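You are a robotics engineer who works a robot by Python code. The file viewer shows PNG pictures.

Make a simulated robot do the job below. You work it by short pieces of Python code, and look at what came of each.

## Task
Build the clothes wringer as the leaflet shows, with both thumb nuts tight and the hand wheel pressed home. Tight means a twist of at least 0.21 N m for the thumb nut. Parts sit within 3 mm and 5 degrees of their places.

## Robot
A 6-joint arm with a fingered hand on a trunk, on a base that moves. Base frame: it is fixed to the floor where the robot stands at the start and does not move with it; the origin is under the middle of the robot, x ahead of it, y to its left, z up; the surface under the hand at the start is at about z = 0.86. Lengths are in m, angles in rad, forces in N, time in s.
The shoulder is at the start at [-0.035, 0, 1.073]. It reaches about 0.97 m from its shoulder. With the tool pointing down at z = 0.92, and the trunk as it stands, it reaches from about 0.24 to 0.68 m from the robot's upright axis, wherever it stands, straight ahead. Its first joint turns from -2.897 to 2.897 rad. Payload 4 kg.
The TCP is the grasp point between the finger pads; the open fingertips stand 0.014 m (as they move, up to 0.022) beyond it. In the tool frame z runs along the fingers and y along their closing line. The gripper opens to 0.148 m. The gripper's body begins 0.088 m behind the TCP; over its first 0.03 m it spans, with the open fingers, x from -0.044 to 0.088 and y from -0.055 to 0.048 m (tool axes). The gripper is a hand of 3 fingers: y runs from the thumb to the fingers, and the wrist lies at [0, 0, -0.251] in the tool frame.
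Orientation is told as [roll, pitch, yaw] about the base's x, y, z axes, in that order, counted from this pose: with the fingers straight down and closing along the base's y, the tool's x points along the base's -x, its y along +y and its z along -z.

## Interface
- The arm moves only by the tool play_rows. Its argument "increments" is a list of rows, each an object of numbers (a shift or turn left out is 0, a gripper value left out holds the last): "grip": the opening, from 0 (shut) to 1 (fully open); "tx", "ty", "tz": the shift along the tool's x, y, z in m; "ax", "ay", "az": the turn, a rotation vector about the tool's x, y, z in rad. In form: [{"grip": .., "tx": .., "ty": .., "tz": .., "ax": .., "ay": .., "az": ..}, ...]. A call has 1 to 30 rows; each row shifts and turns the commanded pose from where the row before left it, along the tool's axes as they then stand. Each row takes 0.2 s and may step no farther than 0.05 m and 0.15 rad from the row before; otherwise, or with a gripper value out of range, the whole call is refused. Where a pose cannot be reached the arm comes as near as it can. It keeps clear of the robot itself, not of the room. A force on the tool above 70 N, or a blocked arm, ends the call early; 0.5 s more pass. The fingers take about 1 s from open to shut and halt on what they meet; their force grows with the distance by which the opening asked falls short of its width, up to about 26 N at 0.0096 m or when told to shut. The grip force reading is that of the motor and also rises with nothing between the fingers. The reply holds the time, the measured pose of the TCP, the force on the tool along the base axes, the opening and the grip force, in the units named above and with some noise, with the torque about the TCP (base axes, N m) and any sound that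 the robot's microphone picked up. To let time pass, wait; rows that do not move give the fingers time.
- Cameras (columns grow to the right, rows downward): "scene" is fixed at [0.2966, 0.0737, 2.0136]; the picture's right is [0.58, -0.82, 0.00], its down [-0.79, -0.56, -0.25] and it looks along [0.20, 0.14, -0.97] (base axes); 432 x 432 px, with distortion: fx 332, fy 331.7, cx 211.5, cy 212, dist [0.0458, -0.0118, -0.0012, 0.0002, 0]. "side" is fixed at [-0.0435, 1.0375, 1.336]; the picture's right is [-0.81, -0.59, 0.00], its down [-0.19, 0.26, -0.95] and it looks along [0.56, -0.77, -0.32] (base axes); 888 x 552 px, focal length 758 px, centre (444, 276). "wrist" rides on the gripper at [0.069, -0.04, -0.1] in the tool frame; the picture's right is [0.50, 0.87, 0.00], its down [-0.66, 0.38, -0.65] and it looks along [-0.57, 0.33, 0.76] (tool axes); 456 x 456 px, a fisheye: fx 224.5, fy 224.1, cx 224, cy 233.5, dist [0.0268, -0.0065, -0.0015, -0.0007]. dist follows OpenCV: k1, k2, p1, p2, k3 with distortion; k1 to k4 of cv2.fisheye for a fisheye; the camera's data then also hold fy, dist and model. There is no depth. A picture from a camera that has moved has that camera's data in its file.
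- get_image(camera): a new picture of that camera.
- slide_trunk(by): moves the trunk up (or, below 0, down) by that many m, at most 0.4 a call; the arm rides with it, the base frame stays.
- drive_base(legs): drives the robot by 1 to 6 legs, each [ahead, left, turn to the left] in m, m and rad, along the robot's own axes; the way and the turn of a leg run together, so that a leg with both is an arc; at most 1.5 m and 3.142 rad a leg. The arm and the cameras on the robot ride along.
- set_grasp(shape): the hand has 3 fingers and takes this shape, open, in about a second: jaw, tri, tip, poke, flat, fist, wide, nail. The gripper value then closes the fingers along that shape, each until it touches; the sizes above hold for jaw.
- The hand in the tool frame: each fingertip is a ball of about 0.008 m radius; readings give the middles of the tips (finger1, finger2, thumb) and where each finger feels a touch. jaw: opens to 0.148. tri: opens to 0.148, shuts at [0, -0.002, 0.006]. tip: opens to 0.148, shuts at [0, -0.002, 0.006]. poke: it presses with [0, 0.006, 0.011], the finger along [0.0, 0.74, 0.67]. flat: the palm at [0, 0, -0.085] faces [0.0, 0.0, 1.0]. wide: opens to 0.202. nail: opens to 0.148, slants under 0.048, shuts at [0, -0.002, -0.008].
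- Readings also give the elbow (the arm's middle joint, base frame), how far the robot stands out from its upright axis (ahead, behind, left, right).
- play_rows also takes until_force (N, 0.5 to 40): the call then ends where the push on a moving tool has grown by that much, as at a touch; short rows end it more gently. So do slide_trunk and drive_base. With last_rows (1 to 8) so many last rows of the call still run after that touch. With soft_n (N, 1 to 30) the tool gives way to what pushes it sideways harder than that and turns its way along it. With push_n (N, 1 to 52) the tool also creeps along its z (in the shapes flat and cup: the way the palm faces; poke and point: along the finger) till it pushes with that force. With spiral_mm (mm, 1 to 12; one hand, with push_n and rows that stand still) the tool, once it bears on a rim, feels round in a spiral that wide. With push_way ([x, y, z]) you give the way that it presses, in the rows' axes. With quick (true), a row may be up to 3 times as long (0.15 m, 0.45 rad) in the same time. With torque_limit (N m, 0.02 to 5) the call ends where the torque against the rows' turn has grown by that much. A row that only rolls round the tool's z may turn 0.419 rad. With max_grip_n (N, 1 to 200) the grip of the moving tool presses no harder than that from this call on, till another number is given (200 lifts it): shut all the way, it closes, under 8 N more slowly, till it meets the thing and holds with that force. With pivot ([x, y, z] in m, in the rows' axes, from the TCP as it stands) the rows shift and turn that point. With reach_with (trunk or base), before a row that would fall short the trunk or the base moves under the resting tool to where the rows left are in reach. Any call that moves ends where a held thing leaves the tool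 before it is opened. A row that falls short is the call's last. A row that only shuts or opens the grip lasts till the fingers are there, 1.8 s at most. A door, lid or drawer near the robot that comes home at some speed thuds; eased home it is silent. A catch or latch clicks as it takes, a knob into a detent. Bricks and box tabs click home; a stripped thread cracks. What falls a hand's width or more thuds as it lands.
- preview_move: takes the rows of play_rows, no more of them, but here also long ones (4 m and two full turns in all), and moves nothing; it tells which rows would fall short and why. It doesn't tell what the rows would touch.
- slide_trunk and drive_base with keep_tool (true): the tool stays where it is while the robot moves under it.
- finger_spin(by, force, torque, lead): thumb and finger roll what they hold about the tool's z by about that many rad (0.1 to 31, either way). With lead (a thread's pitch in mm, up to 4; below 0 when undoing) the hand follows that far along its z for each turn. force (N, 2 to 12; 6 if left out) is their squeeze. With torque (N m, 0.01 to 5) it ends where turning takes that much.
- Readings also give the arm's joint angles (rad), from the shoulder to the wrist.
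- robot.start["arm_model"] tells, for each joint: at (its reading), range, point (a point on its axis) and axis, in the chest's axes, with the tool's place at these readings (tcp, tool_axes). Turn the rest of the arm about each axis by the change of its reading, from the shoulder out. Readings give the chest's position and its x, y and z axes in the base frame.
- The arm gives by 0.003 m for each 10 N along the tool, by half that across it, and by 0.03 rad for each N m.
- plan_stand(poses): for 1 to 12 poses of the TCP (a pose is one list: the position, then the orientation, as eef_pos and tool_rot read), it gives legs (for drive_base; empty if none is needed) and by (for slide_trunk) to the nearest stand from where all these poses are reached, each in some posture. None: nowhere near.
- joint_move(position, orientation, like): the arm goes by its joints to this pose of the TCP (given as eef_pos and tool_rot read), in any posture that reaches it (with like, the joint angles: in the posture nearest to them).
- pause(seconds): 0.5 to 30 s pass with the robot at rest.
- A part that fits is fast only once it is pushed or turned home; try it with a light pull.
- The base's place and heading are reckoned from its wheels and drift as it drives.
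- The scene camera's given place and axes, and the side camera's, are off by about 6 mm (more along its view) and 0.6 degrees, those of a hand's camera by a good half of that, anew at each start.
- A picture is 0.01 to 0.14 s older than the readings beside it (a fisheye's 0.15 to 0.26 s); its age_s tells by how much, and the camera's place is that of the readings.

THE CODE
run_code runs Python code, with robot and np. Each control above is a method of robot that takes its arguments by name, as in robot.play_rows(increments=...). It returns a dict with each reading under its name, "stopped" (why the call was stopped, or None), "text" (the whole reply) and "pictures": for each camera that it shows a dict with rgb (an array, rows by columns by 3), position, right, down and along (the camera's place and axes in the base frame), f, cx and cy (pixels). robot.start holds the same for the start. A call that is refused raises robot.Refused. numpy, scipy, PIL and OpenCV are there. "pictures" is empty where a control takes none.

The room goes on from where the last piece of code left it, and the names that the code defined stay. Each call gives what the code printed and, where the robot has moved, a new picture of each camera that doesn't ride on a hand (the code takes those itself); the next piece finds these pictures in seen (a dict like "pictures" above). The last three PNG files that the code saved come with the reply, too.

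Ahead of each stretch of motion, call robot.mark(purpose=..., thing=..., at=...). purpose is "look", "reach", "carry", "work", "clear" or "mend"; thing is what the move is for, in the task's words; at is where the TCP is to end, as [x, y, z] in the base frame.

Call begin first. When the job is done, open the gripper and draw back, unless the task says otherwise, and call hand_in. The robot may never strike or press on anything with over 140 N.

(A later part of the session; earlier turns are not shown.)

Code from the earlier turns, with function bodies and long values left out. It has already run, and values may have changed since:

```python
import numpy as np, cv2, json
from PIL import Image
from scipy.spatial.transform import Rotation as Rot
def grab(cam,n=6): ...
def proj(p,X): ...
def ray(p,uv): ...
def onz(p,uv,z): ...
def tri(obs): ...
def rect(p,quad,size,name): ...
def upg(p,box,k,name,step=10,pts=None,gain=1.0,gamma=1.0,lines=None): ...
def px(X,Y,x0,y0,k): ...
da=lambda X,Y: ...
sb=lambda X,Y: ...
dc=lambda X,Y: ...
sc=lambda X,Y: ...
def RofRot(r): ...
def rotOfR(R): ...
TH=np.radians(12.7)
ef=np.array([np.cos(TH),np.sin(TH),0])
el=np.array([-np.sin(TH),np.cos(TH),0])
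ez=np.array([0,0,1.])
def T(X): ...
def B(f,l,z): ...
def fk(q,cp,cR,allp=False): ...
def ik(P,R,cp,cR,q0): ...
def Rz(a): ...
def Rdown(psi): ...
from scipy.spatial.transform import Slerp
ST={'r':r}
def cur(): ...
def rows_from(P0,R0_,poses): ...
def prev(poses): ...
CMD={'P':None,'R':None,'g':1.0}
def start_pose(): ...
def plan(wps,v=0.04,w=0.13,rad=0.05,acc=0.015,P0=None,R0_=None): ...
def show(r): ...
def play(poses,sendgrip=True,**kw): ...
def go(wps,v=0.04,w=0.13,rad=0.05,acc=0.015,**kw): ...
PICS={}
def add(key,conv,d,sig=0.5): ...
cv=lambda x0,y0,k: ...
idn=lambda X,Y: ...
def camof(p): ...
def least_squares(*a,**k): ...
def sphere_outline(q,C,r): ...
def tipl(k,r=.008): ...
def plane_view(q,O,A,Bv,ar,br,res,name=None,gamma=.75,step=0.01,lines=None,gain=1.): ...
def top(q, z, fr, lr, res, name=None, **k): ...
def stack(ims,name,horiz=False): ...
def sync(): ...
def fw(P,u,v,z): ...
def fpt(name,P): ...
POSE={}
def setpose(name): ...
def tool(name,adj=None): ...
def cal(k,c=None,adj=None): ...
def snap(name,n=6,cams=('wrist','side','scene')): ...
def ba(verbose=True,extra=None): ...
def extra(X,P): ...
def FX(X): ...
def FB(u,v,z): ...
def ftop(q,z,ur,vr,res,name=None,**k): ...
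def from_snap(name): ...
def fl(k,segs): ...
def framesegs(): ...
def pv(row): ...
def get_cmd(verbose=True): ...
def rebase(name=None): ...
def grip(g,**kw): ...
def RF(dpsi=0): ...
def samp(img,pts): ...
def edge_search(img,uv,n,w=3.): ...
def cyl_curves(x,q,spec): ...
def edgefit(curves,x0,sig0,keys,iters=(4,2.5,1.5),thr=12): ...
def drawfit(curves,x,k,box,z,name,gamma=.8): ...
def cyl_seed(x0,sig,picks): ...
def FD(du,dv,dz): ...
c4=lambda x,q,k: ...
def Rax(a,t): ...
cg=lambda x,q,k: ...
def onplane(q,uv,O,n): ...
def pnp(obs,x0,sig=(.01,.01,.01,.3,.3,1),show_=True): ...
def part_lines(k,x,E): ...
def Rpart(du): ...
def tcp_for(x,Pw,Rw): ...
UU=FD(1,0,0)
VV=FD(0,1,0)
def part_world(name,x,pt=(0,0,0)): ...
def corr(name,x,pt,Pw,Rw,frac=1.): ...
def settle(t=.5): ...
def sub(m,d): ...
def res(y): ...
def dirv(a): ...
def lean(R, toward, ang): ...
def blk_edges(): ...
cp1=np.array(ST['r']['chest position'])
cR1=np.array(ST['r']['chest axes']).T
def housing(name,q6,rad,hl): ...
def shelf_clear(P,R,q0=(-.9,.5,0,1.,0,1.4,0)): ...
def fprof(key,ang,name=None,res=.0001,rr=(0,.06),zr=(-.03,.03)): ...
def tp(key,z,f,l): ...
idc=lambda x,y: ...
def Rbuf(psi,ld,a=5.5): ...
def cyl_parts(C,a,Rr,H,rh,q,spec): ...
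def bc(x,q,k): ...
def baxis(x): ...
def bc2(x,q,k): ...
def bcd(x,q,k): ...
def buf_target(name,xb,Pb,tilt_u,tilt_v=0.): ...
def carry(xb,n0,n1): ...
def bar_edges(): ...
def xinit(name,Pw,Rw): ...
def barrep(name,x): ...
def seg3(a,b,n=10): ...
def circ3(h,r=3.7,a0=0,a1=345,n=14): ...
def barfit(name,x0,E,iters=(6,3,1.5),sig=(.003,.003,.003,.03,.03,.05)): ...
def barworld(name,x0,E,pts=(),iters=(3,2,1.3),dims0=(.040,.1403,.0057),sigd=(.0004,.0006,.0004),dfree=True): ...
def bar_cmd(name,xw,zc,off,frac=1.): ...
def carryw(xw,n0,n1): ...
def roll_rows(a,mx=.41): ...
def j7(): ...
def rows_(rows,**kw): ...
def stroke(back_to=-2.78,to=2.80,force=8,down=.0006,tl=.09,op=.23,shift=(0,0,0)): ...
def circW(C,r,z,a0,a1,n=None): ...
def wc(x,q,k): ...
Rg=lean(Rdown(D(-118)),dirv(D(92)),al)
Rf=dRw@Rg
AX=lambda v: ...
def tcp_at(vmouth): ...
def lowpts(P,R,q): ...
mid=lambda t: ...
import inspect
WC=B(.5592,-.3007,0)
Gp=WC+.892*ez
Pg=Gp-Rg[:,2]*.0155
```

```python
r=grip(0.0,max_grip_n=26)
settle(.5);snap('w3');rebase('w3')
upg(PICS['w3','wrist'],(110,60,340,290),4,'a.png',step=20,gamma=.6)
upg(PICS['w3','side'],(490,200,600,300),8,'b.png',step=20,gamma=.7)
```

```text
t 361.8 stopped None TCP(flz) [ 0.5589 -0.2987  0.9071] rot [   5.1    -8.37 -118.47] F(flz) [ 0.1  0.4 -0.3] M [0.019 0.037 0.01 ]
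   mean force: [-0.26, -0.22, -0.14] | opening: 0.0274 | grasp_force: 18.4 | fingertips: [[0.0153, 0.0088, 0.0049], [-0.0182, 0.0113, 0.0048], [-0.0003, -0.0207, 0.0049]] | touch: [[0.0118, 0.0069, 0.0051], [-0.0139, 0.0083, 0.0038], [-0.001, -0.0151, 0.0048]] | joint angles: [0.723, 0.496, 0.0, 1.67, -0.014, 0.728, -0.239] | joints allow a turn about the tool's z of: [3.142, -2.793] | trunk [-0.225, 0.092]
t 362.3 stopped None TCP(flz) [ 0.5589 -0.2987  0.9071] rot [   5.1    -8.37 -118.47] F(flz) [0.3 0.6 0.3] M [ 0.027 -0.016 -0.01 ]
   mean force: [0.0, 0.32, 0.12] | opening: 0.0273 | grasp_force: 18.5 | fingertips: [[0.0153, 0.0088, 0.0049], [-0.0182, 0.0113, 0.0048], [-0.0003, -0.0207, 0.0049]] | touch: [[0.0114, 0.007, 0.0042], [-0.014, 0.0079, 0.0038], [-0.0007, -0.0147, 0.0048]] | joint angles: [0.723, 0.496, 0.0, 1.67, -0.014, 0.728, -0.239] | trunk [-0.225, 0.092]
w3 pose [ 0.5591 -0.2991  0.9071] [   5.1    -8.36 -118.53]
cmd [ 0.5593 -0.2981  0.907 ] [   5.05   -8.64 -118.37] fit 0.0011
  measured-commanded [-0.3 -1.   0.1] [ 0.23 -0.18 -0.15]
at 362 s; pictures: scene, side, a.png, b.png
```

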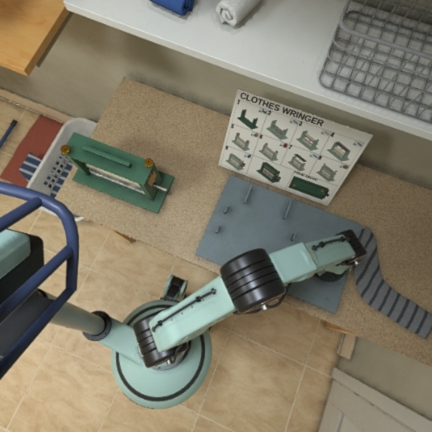

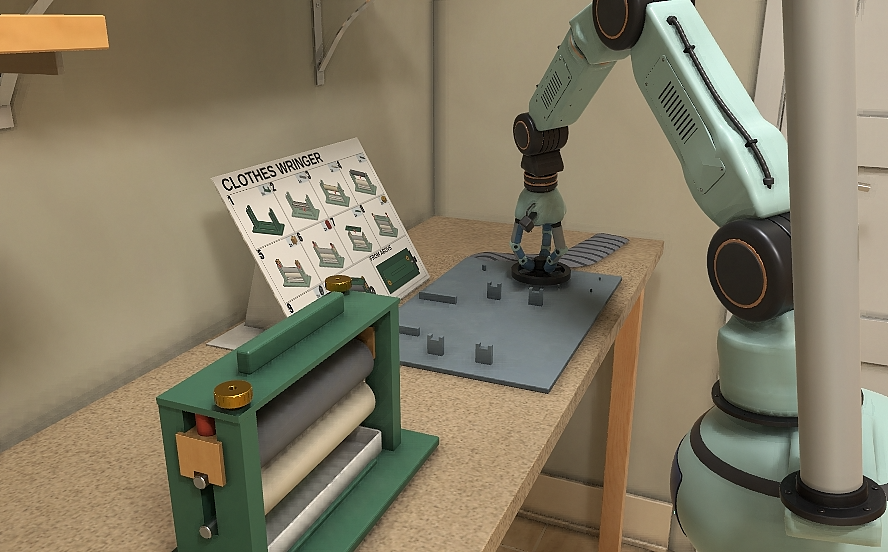

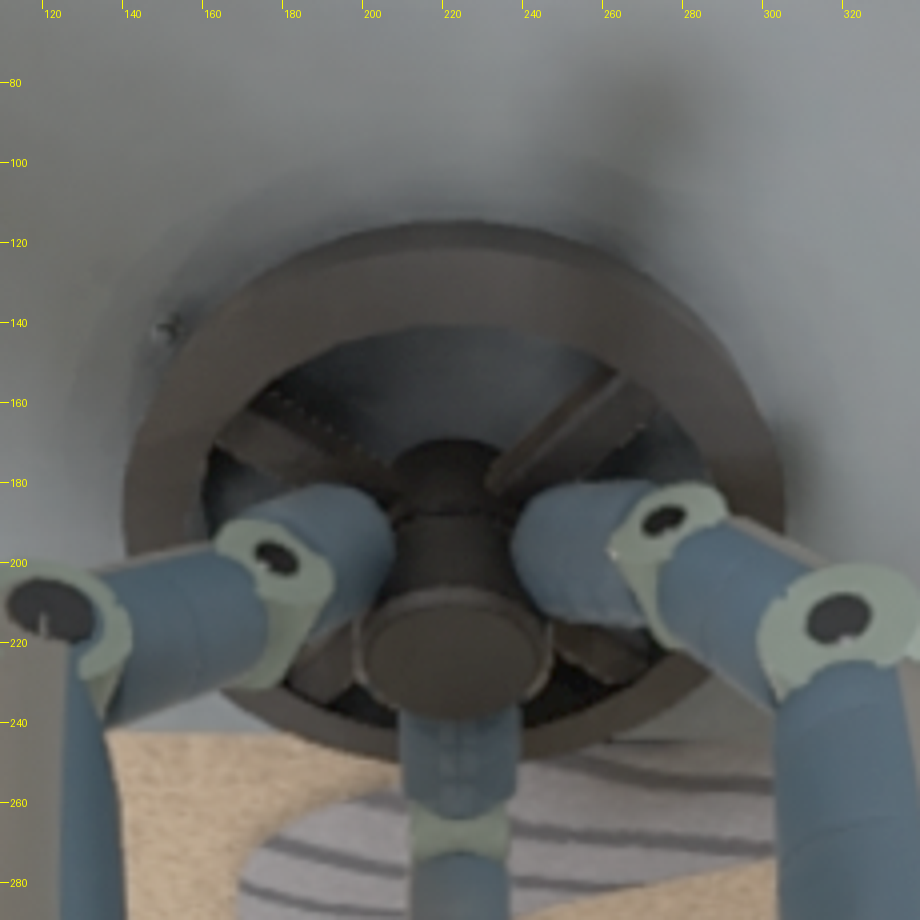

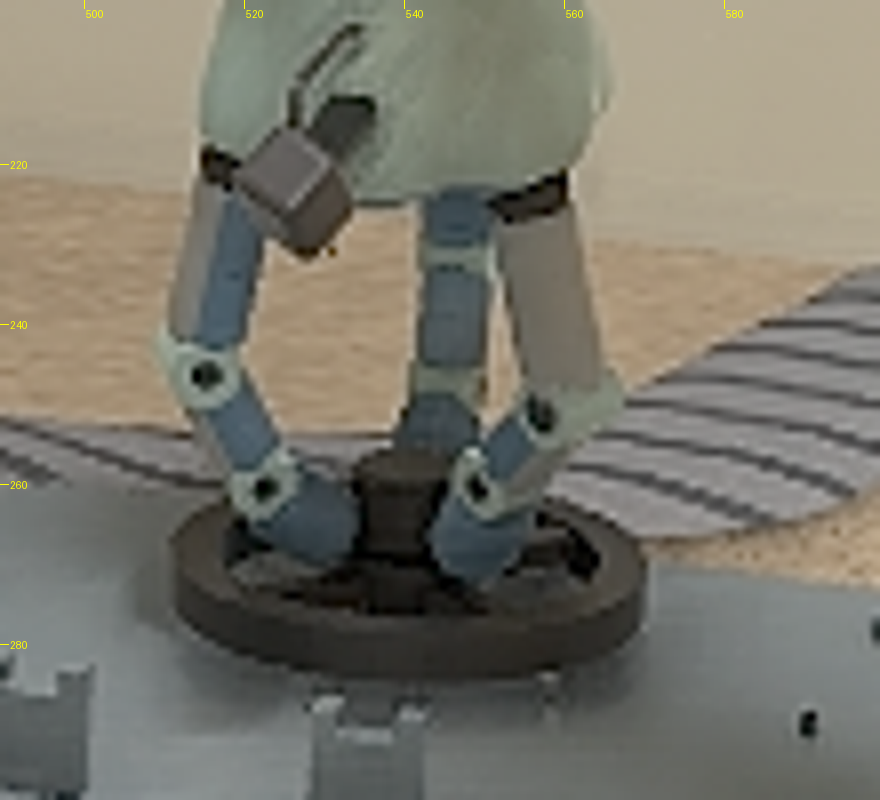

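```python
GW=dict(Ro=.0567,Ri=.0452,zt=.0182,zb=.0062,Rk=.0145,zk=.0392)
def wcirc(r,z,a0,a1,n=None):
    n=n or max(4,int(abs(a1-a0)/6));a=np.radians(np.linspace(a0,a1,n))[:,None]
    return np.hstack([r*np.cos(a),r*np.sin(a),z+0*a])
def wparts(g):
    return [wcirc(g['Ro'],g['zb'],58,126),wcirc(g['Ri'],g['zt'],10,170),wcirc(g['Ro'],g['zt'],5,40),wcirc(g['Ro'],g['zt'],140,178),wcirc(g['Ro'],g['zt'],-78,-42),wcirc(g['Ro'],g['zt'],-130,-102),wcirc(g['Rk'],g['zk'],-165,-15,14)]
RW0=np.stack([ef,el,ez],1)
def wc_world(x,q,k):
    g=dict(GW);g['Ro']+=x[2];g['Ri']+=x[3];g['zt']+=x[4];g['zb']+=x[5];g['Rk']+=x[6];g['zk']+=x[7]
    return [B(.5592+x[0],-.3007+x[1],.8628)+c@RW0.T for c in wparts(g)]
drawfit(wc_world,np.zeros(8),('w3','wrist'),(110,60,340,290),4,'a.png',gamma=.6)
xw=edgefit(wc_world,np.zeros(8),[.003,.003,.001,.001,.001,.001,.001,.002],[('w3','wrist'),('w2','wrist')],iters=(3,2,1.5),thr=4)
drawfit(wc_world,xw,('w3','wrist'),(110,60,340,290),4,'b.png',gamma=.6)
drawfit(wc_world,xw,('w1','wrist'),(110,60,340,290),4,'c.png',gamma=.6)
```

```text
fit [ 0.2 -3.1  0.2  0.6  0.8  0.1  1.2 -0.4] sd [0.1 0.6 0.4 0.3 0.7 0.8 0.4 0.7] med 0.59
at 362 s; pictures: a.png, b.png, c.png
```

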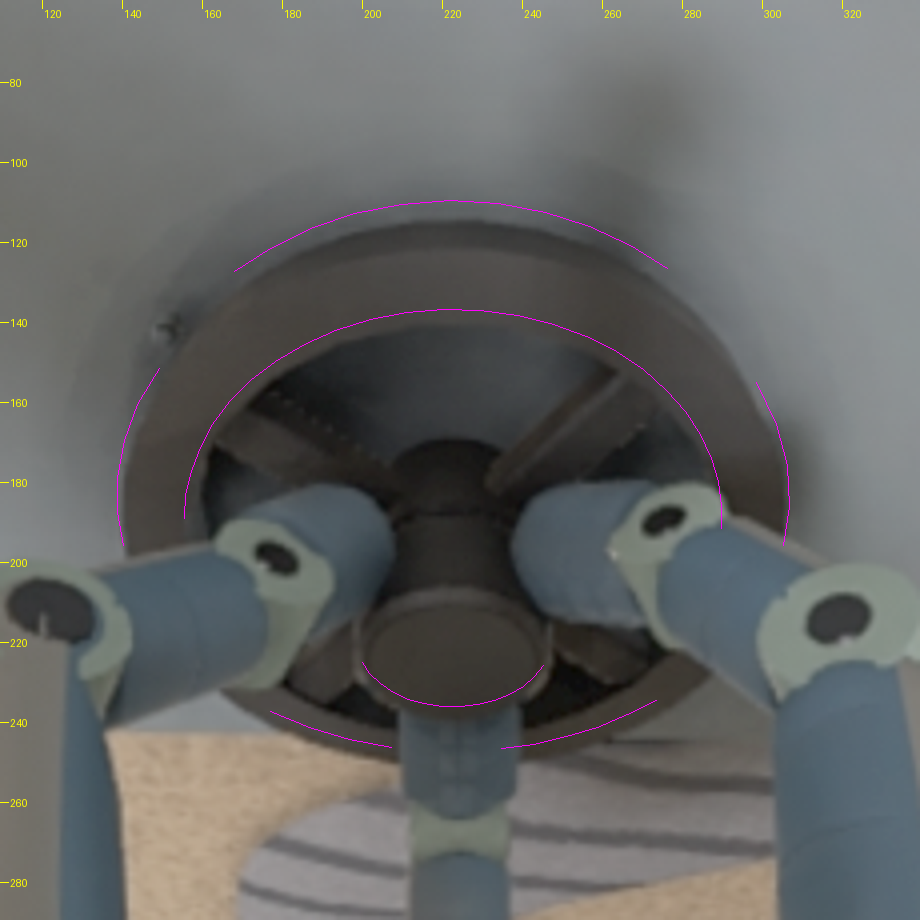

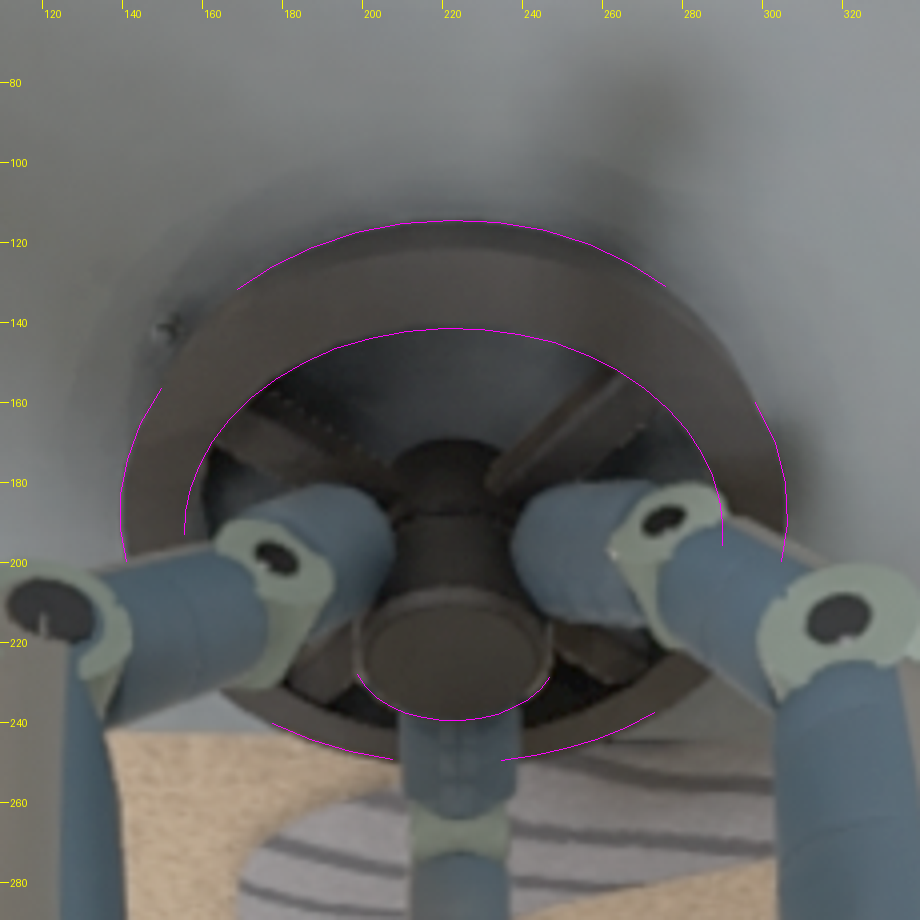

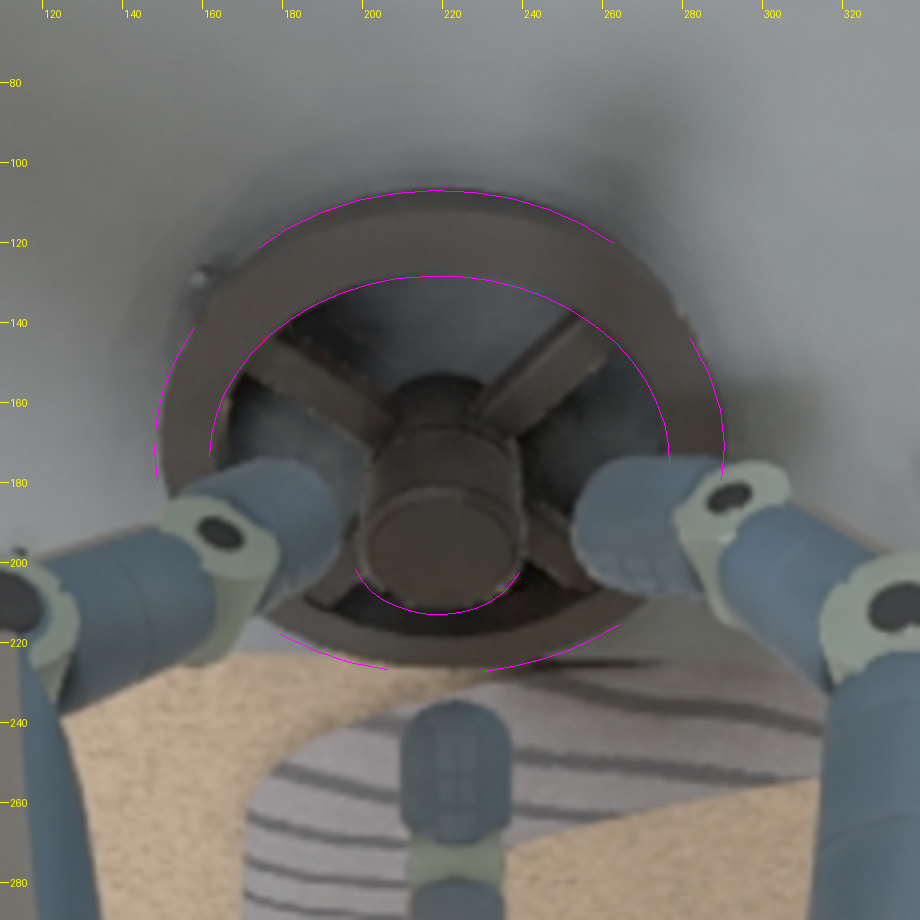

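```python
for i,k in enumerate(('Ro','Ri','zt','zb','Rk','zk')): GW[k]+=xw[2+i]
print(GW)
xh0=xinit('w3',B(.5592+xw[0],-.3007+xw[1],.8628),RW0);print(xh0[:3],np.degrees(xh0[3:]))
Rwf=Rf@Rg.T@RW0;print('axis vs -VV',T(Rwf[:,2]),T(-VV))
Rwf=Rot.align_vectors([-VV],[Rwf[:,2]])[0].as_matrix()@Rwf
Ph,Rh=tcp_for(xh0,AX(-.187-.015),Rwf);print(T(Ph),T(tcp_at(-.202)),np.degrees(Rot.from_matrix(Rh@Rf.T).magnitude()))
P0,R0=start_pose()
sl=Slerp([0,1],Rot.from_matrix([R0,Rh]))
wps=[(P0+.06*ez,R0,None),(B(.565,-.12,1.03),sl(.35).as_matrix(),None),(B(.572,.14,1.01),sl(.93).as_matrix(),None),(Ph+.02*ez-.02*VV,Rh,None),(Ph,Rh,None)]
poses=plan(wps,v=.035,w=.11,acc=.008,rad=.05);print(len(poses))
q=np.array(ST['r']['joint angles'])
for P,R,g in poses:
    o=ik(P,R,cp1,cR1,q);q=o[0]
    Pw=P+R@xh0[:3];Rw=R@Rot.from_euler('xyz',xh0[3:]).as_matrix();rim=T(Pw+np.vstack([wcirc(.057,.006,0,360),wcirc(.057,.019,0,360)])@Rw.T)
    print(T(P),np.round(q,2),lowpts(P,R,q),'rim zmin',rim[:,2].min().round(3),'lmax',rim[:,1].max().round(3))
print(robot.preview_move(increments=rows_from(P0,R0,[(a,b,None) for a,b,c in poses])[:30])['text'])
```

```text
{'Ro': np.float64(0.05689194172260908), 'Ri': np.float64(0.04578054162209506), 'zt': np.float64(0.018966981511775807), 'zb': np.float64(0.006297960406761059), 'Rk': np.float64(0.01574662510650575), 'zk': np.float64(0.03880436287304835)}
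[ 0.0025 -0.0014  0.0444] [-170.2322   -0.5099   61.7989]
axis vs -VV [ 0.019  -0.9998 -0.    ] [ 0.019  -0.9998 -0.    ]
[0.5718 0.2312 0.9371] [0.5719 0.231  0.9351] 0.3276677653427628
23
[ 0.5593 -0.2981  0.9118] [ 0.72  0.49  0.    1.67 -0.02  0.74 -0.24] (np.float64(0.108), np.float64(0.986)) rim zmin 0.873 lmax -0.246
[ 0.5593 -0.2981  0.9245] [ 0.73  0.47  0.    1.66 -0.02  0.76 -0.24] (np.float64(0.119), np.float64(0.999)) rim zmin 0.886 lmax -0.246
[ 0.5594 -0.2975  0.9448] [ 0.73  0.44  0.    1.64 -0.01  0.81 -0.25] (np.float64(0.137), np.float64(1.019)) rim zmin 0.906 lmax -0.245
[ 0.5597 -0.2874  0.9663] [ 0.73  0.4   0.    1.63  0.    0.87 -0.26] (np.float64(0.155), np.float64(1.042)) rim zmin 0.927 lmax -0.234
[ 0.5606 -0.2587  0.9809] [ 0.72  0.38  0.    1.62  0.09  0.98 -0.3 ] (np.float64(0.17), np.float64(1.063)) rim zmin 0.936 lmax -0.202
[ 0.5616 -0.2259  0.9925] [ 0.71  0.36  0.    1.62  0.17  1.08 -0.33] (np.float64(0.184), np.float64(1.075)) rim zmin 0.942 lmax -0.167
[ 0.5627 -0.193   1.0042] [ 0.7   0.34  0.    1.62  0.24  1.17 -0.34] (np.float64(0.195), np.float64(1.08)) rim zmin 0.948 lmax -0.131
[ 0.5637 -0.1602  1.0157] [ 0.69  0.32  0.    1.62  0.31  1.26 -0.35] (np.float64(0.198), np.float64(1.084)) rim zmin 0.955 lmax -0.097
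[ 0.5647 -0.1278  1.0238] [ 0.67  0.31  0.    1.64  0.38  1.33 -0.36] (np.float64(0.193), np.float64(1.085)) rim zmin 0.96 lmax -0.063
[ 0.5656 -0.0959  1.0271] [ 0.66  0.31  0.    1.66  0.45  1.39 -0.37] (np.float64(0.184), np.float64(1.079)) rim zmin 0.96 lmax -0.031
[ 0.5665 -0.0646  1.0257] [ 0.64  0.31  0.    1.69  0.53  1.43 -0.38] (np.float64(0.172), np.float64(1.068)) rim zmin 0.956 lmax -0.0
[ 0.5673 -0.0335  1.0233] [ 0.62  0.32  0.    1.73  0.61  1.46 -0.4 ] (np.float64(0.162), np.float64(1.055)) rim zmin 0.952 lmax 0.03
[ 0.5682 -0.0023  1.0209] [ 0.6   0.34  0.    1.77  0.69  1.49 -0.42] (np.float64(0.157), np.float64(1.042)) rim zmin 0.948 lmax 0.059
[0.569  0.0289 1.0185] [ 0.57  0.36  0.    1.82  0.77  1.52 -0.45] (np.float64(0.159), np.float64(1.028)) rim zmin 0.946 lmax 0.088
[0.5698 0.0601 1.0161] [ 0.54  0.38  0.    1.86  0.85  1.55 -0.48] (np.float64(0.164), np.float64(1.015)) rim zmin 0.945 lmax 0.115
[0.5707 0.0912 1.0138] [ 0.5   0.41  0.    1.91  0.93  1.57 -0.52] (np.float64(0.138), np.float64(1.002)) rim zmin 0.944 lmax 0.143
[0.5714 0.1221 1.0095] [ 0.46  0.45  0.    1.95  1.02  1.6  -0.57] (np.float64(0.106), np.float64(0.986)) rim zmin 0.942 lmax 0.169
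[0.5719 0.1518 0.9984] [ 0.4   0.49  0.    1.98  1.09  1.6  -0.62] (np.float64(0.076), np.float64(0.967)) rim zmin 0.934 lmax 0.195
[0.5721 0.1802 0.9802] [ 0.35  0.54  0.    2.01  1.15  1.57 -0.67] (np.float64(0.05), np.float64(0.945)) rim zmin 0.917 lmax 0.221
[0.5721 0.2032 0.963 ] [ 0.3   0.59  0.    2.03  1.21  1.56 -0.73] (np.float64(0.032), np.float64(0.925)) rim zmin 0.901 lmax 0.243
[0.572  0.2188 0.9495] [ 0.27  0.62  0.    2.04  1.24  1.54 -0.76] (np.float64(0.022), np.float64(0.91)) rim zmin 0.888 lmax 0.258
[0.5718 0.2278 0.9405] [ 0.25  0.64  0.    2.04  1.26  1.53 -0.78] (np.float64(0.015), np.float64(0.901)) rim zmin 0.879 lmax 0.267
[0.5718 0.2312 0.9371] [ 0.24  0.65  0.    2.04  1.27  1.52 -0.78] (np.float64(0.013), np.float64(0.898)) rim zmin 0.875 lmax 0.271
every row is in reach
fingertips at the last pose, as now bent (base frame): [[0.521, 0.361, 0.945], [0.507, 0.352, 0.915], [0.488, 0.353, 0.946]]
at 362 s; pictures: scene, side
```

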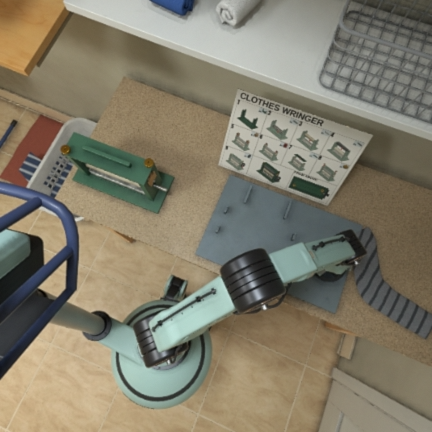

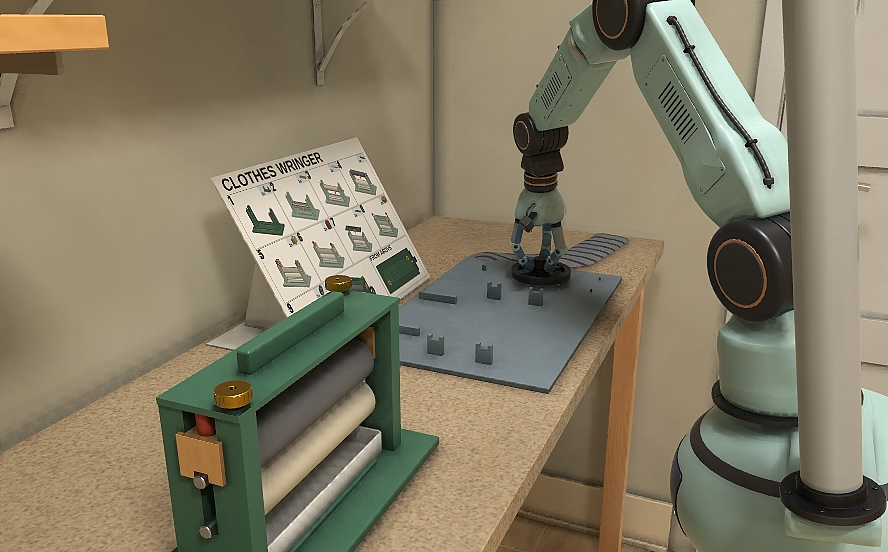

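```python
Ph2=Ph+.004*ez-.003*VV
robot.mark(purpose='carry',thing='hand wheel',at=[float(x) for x in Ph2])
wps=[(P0+.06*ez,R0,None),(B(.565,-.12,1.03),sl(.35).as_matrix(),None),(B(.572,.14,1.01),sl(.93).as_matrix(),None),(Ph+.022*ez-.022*VV,Rh,None),(Ph2,Rh,None)]
r=go(wps,v=.032,w=.10,acc=.007,rad=.05)
settle(.5);snap('w4');rebase('w4')
Image.fromarray(PICS['w4','wrist']['rgb']).resize((912,912),Image.BICUBIC).save('a.png')
upg(PICS['w4','wrist'],(110,60,340,290),4,'b.png',step=20,gamma=.6)
upg(PICS['w4','side'],(340,260,540,460),4,'c.png',step=20,gamma=.7)
```

```text
t 367.6 stopped None TCP(flz) [0.5717 0.2283 0.9415] rot [ -69.34   55.08 -143.23] F(flz) [ 0.   0.5 -1.1] M [-0.02   0.004  0.01 ]
   opening: 0.0276 | grasp_force: 26.1 | fingertips: [[0.0148, 0.0086, 0.0055], [-0.0176, 0.0096, 0.0049], [-0.0006, -0.0182, 0.0049]] | touch: [[0.0123, 0.007, 0.0053], [-0.0136, 0.008, 0.0045], [-0.0009, -0.0157, 0.0048]] | joint angles: [0.239, 0.644, 0.0, 2.04, 1.264, 1.524, -0.773] | joints allow a turn about the tool's z of: [3.665, -2.094] | trunk [-0.225, 0.092]
t 368.1 stopped None TCP(flz) [0.5716 0.2279 0.9417] rot [ -69.24   55.06 -143.13] F(flz) [-0.7  0.3 -1.7] M [-0.043 -0.011 -0.01 ]
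   mean force: [0.18, -0.08, -0.85] | opening: 0.0276 | grasp_force: 26.0 | fingertips: [[0.0148, 0.0086, 0.0055], [-0.0176, 0.0096, 0.0049], [-0.0006, -0.0182, 0.0049]] | touch: [[0.0121, 0.0073, 0.0054], [-0.0132, 0.0086, 0.0043], [-0.0016, -0.0151, 0.0051]] | joint angles: [0.239, 0.644, 0.0, 2.04, 1.262, 1.524, -0.773] | trunk [-0.225, 0.092]
w4 pose [0.5723 0.228  0.9409] [ 43.4   60.74 -34.61]
cmd [0.5716 0.2282 0.9417] [ 72.85  12.62 -10.33] fit 0.0013
  measured-commanded [ 0.7 -0.2 -0.8] [-4.47 52.53 -4.43]
at 368 s; pictures: scene, side, a.png, b.png, c.png
```

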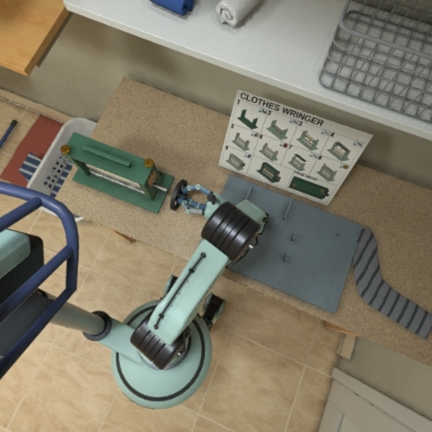

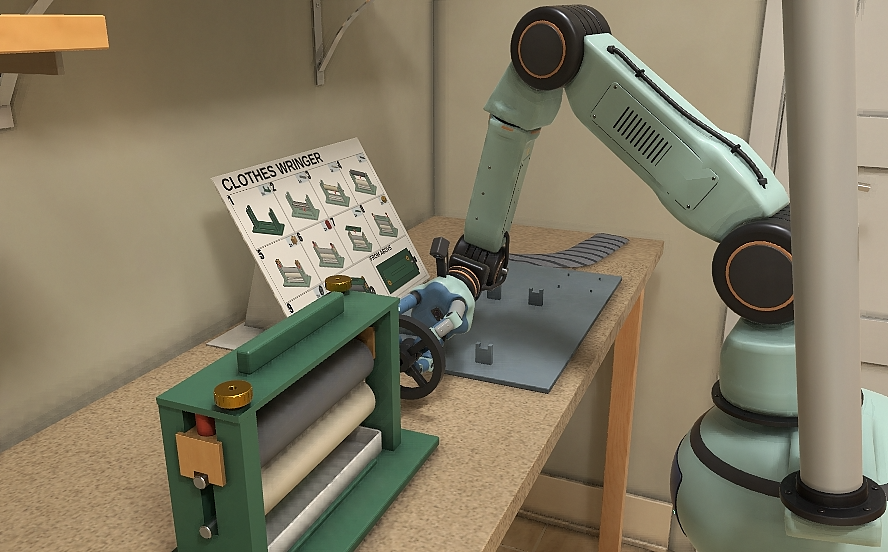

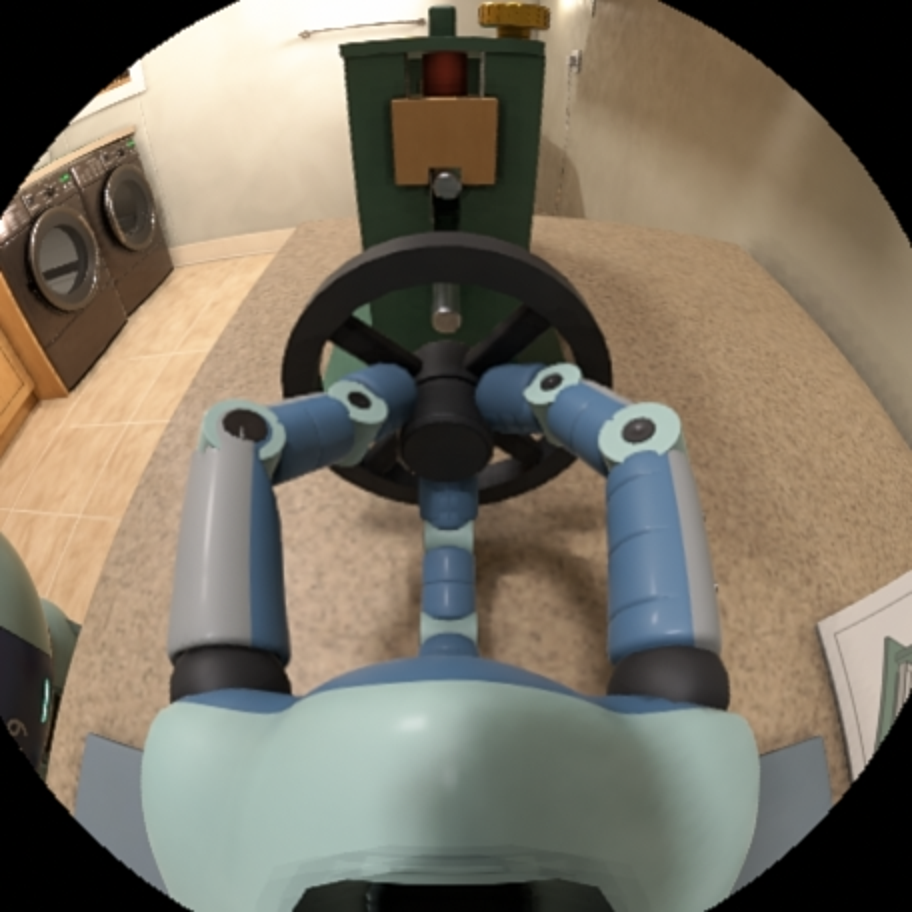

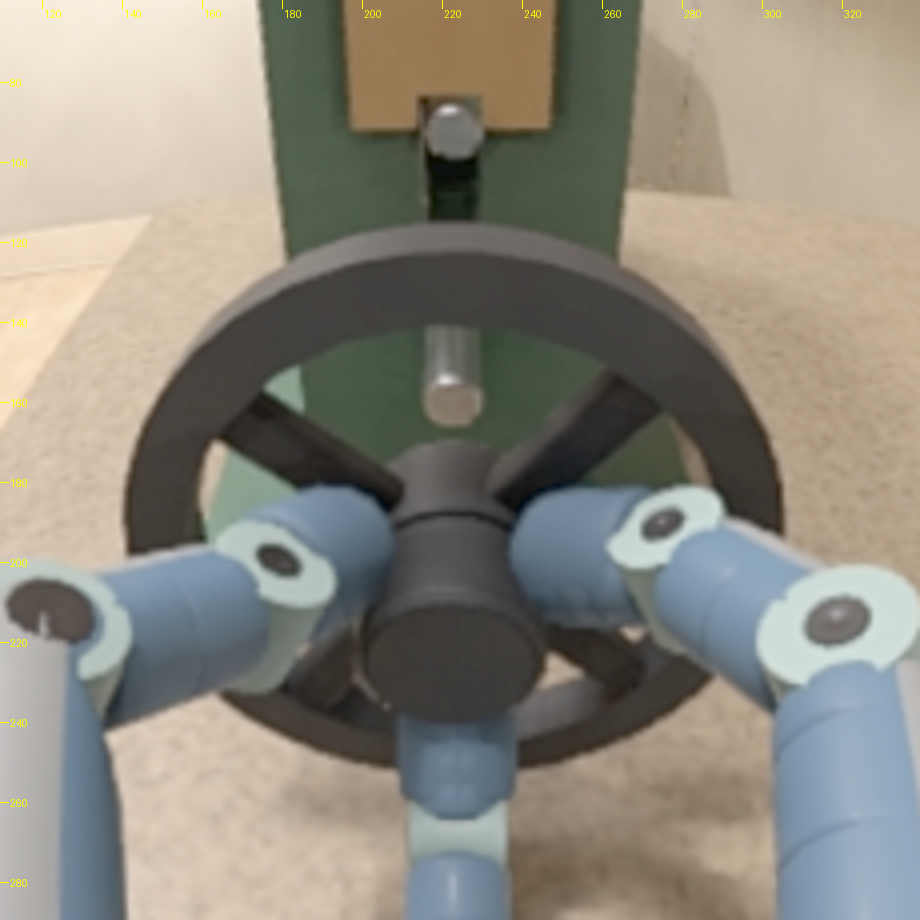

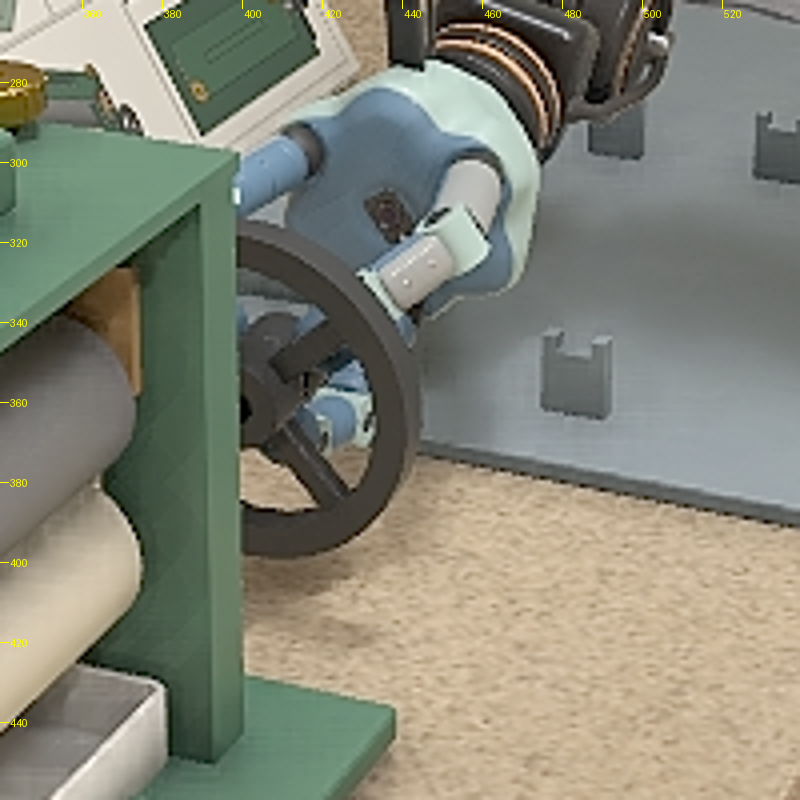

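```python
print(ST['r']['tool_rot'])
Rm=RofRot(ST['r']['tool_rot'])
print('Rh',Rh.round(3));print('Rm',Rm.round(3));print('CMD',CMD['R'].round(3));print('POSE',POSE['w4'][1].round(3))
print(np.degrees(rotOfR(Rz(-TH)@Rh)))
print(fk(np.array(ST['r']['joint angles']),cp1,cR1)[1].round(3))
```

```text
[-1.238, 1.018, -2.618]
Rh [[ 0.453  0.861 -0.232]
 [ 0.261  0.121  0.958]
 [ 0.852 -0.495 -0.17 ]]
Rm [[ 0.662 -0.638 -0.393]
 [ 0.187 -0.367  0.911]
 [-0.725 -0.677 -0.123]]
CMD [[ 0.454  0.86  -0.232]
 [ 0.261  0.121  0.958]
 [ 0.852 -0.495 -0.169]]
POSE [[ 0.932  0.164 -0.323]
 [ 0.346 -0.142  0.927]
 [ 0.106 -0.976 -0.189]]
[ 72.8284  12.5898 -10.3145]
[[ 0.455  0.859 -0.234]
 [ 0.262  0.122  0.957]
 [ 0.851 -0.497 -0.17 ]]
at 368 s; pictures: none, as the robot has not moved
```

```python
R0=np.diag([-1.,1,-1])
snap('w4',n=10);rebase('w4')
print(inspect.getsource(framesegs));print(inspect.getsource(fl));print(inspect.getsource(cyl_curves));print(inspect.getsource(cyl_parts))
def wh_curves(x,q,k):
    # x: offset (3) in wheel axes, tilt about wheel x,y ; relative to xh0
    P,R=tool(k[0]);Rw=R@Rot.from_euler('xyz',xh0[3:]).as_matrix();Pw=P+R@xh0[:3]
    c=np.array([0,0,.029]);Rw2=Rw@Rot.from_rotvec([x[3],x[4],0]).as_matrix();Pw2=Pw+Rw@(c+x[:3])-Rw2@c
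    return [Pw2+c_@Rw2.T for c_ in WPARTS]
def wh_pose(x,name):
    P,R=tool(name);Rw=R@Rot.from_euler('xyz',xh0[3:]).as_matrix();Pw=P+R@xh0[:3]
    c=np.array([0,0,.029]);Rw2=Rw@Rot.from_rotvec([x[3],x[4],0]).as_matrix();return Pw+Rw@(c+x[:3])-Rw2@c,Rw2
WPARTS=wparts(GW)
x4=edgefit(wh_curves,np.zeros(5),[.002,.002,.002,.05,.05],[('w4','wrist')],iters=(3,2,1.5),thr=5)
q=cal(('w4','wrist'))
ax_end=[AX(-.187)+.006*(np.cos(a)*UU+np.sin(a)*ez) for a in np.linspace(0,2*np.pi,30)]
L=[proj(q,c) for c in wh_curves(x4,q,('w4','wrist'))]+[proj(q,np.array(ax_end))]
Pw,Rw=wh_pose(x4,'w4');print('mouth',FX(Pw),'axis',FD(Rw[:,2]))
L+=[proj(q,Pw+wcirc(.015,0,0,180)@Rw.T)]
upg(PICS['w4','wrist'],(110,60,340,290),4,'a.png',step=20,gamma=.6,lines=L)
q2=cal(('w4','side'))
L=[proj(q2,Pw+wcirc(r_,z_,0,360)@Rw.T) for r_,z_ in ((GW['Ro'],GW['zb']),(GW['Ri'],GW['zb']),(.015,0),(.0065,0))]
upg(PICS['w4','side'],(370,300,470,410),8,'b.png',step=20,gamma=.6,lines=L)
upg(PICS['w4','side'],(370,300,470,410),8,'c.png',step=20,gamma=.6)
```

```text
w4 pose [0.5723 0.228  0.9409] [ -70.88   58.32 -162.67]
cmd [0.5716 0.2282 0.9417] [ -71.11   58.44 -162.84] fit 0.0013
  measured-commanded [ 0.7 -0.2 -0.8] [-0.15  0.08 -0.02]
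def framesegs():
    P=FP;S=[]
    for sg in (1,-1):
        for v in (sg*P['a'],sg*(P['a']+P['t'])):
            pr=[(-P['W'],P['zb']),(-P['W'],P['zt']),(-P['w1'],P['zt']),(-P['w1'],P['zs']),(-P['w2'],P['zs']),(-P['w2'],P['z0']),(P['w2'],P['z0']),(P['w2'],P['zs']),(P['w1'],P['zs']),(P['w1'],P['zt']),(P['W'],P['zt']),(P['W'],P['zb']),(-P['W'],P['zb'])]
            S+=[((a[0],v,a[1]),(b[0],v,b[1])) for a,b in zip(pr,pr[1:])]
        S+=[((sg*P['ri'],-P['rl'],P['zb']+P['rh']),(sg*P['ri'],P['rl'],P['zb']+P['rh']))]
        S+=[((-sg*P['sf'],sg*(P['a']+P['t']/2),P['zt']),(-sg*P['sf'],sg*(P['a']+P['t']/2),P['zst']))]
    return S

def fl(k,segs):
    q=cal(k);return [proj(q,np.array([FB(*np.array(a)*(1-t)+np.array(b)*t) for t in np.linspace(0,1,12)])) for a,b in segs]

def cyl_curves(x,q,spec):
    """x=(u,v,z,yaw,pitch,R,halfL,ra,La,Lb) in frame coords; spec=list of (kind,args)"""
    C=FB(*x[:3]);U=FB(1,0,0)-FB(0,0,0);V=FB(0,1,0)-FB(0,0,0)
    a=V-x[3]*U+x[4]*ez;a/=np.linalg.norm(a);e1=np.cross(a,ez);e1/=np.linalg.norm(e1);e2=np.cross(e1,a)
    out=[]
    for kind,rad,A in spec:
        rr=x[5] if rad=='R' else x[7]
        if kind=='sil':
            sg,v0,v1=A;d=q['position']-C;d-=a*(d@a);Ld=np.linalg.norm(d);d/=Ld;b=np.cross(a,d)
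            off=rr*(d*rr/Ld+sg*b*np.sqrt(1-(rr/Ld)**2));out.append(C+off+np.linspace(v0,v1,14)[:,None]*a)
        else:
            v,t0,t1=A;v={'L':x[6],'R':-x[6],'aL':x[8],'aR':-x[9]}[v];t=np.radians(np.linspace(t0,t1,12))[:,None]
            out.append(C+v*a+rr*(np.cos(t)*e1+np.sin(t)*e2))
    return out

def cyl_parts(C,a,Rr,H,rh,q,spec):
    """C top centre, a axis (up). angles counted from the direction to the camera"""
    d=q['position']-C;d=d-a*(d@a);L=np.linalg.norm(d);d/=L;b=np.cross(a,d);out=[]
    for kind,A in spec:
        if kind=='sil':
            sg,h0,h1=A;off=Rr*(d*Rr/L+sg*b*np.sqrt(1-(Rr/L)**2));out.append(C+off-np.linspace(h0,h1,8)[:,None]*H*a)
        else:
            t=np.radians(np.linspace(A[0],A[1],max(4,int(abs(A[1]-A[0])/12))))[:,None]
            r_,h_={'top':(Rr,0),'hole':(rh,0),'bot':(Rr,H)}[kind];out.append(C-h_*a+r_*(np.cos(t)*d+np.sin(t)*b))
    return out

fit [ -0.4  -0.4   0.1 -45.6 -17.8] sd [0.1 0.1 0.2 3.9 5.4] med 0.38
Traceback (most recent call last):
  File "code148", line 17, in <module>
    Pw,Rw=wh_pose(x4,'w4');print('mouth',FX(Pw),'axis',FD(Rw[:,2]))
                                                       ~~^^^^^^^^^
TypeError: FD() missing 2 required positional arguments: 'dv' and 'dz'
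at 368 s; pictures: scene, side
```

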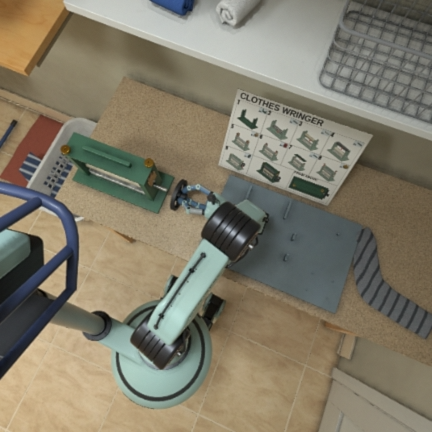

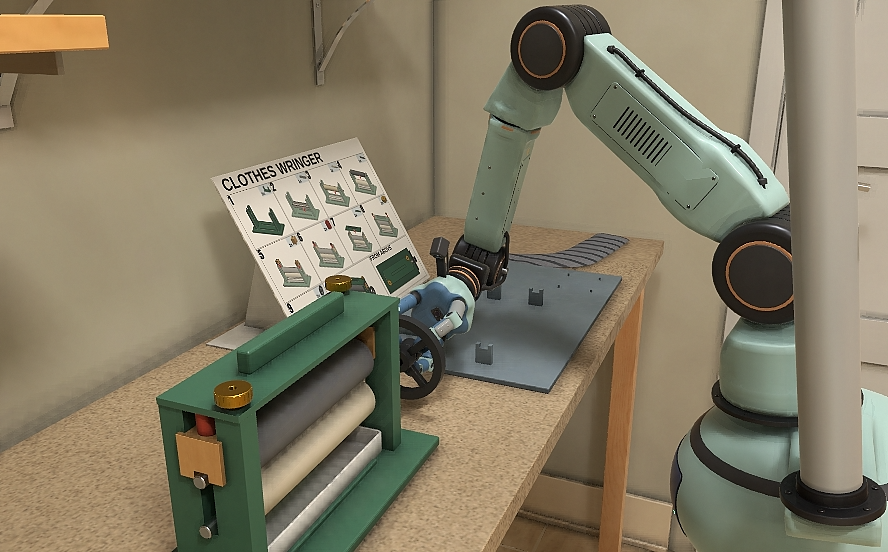

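```python
FV=lambda d:np.array([d@UU,d@VV,d[2]])
Pw,Rw=wh_pose(x4,'w4');print('mouth',FX(Pw),'axis',FV(Rw[:,2]))
L=[proj(q,c) for c in wh_curves(x4,q,('w4','wrist'))]+[proj(q,np.array(ax_end))]
L+=[proj(q,Pw+wcirc(.015,0,0,180)@Rw.T)]
L+=fl(('w4','wrist'),[s for s in framesegs() if s[0][1]<-.13])
upg(PICS['w4','wrist'],(110,0,340,270),4,'a.png',step=20,gamma=.6,lines=L)
q2=cal(('w4','side'))
L=[proj(q2,Pw+wcirc(r_,z_,0,360)@Rw.T) for r_,z_ in ((GW['Ro'],GW['zb']),(GW['Ri'],GW['zb']),(.015,0),(.0065,0))]
upg(PICS['w4','side'],(370,300,470,410),8,'b.png',step=20,gamma=.6,lines=L+fl(('w4','side'),[s for s in framesegs() if s[0][1]<-.1]))
upg(PICS['w4','side'],(370,300,470,410),8,'c.png',step=20,gamma=.6)
```

```text
mouth [ 0.0006 -0.2053  0.9343] axis [-0.0167 -0.9987  0.0484]
at 368 s; pictures: a.png, b.png, c.png
```

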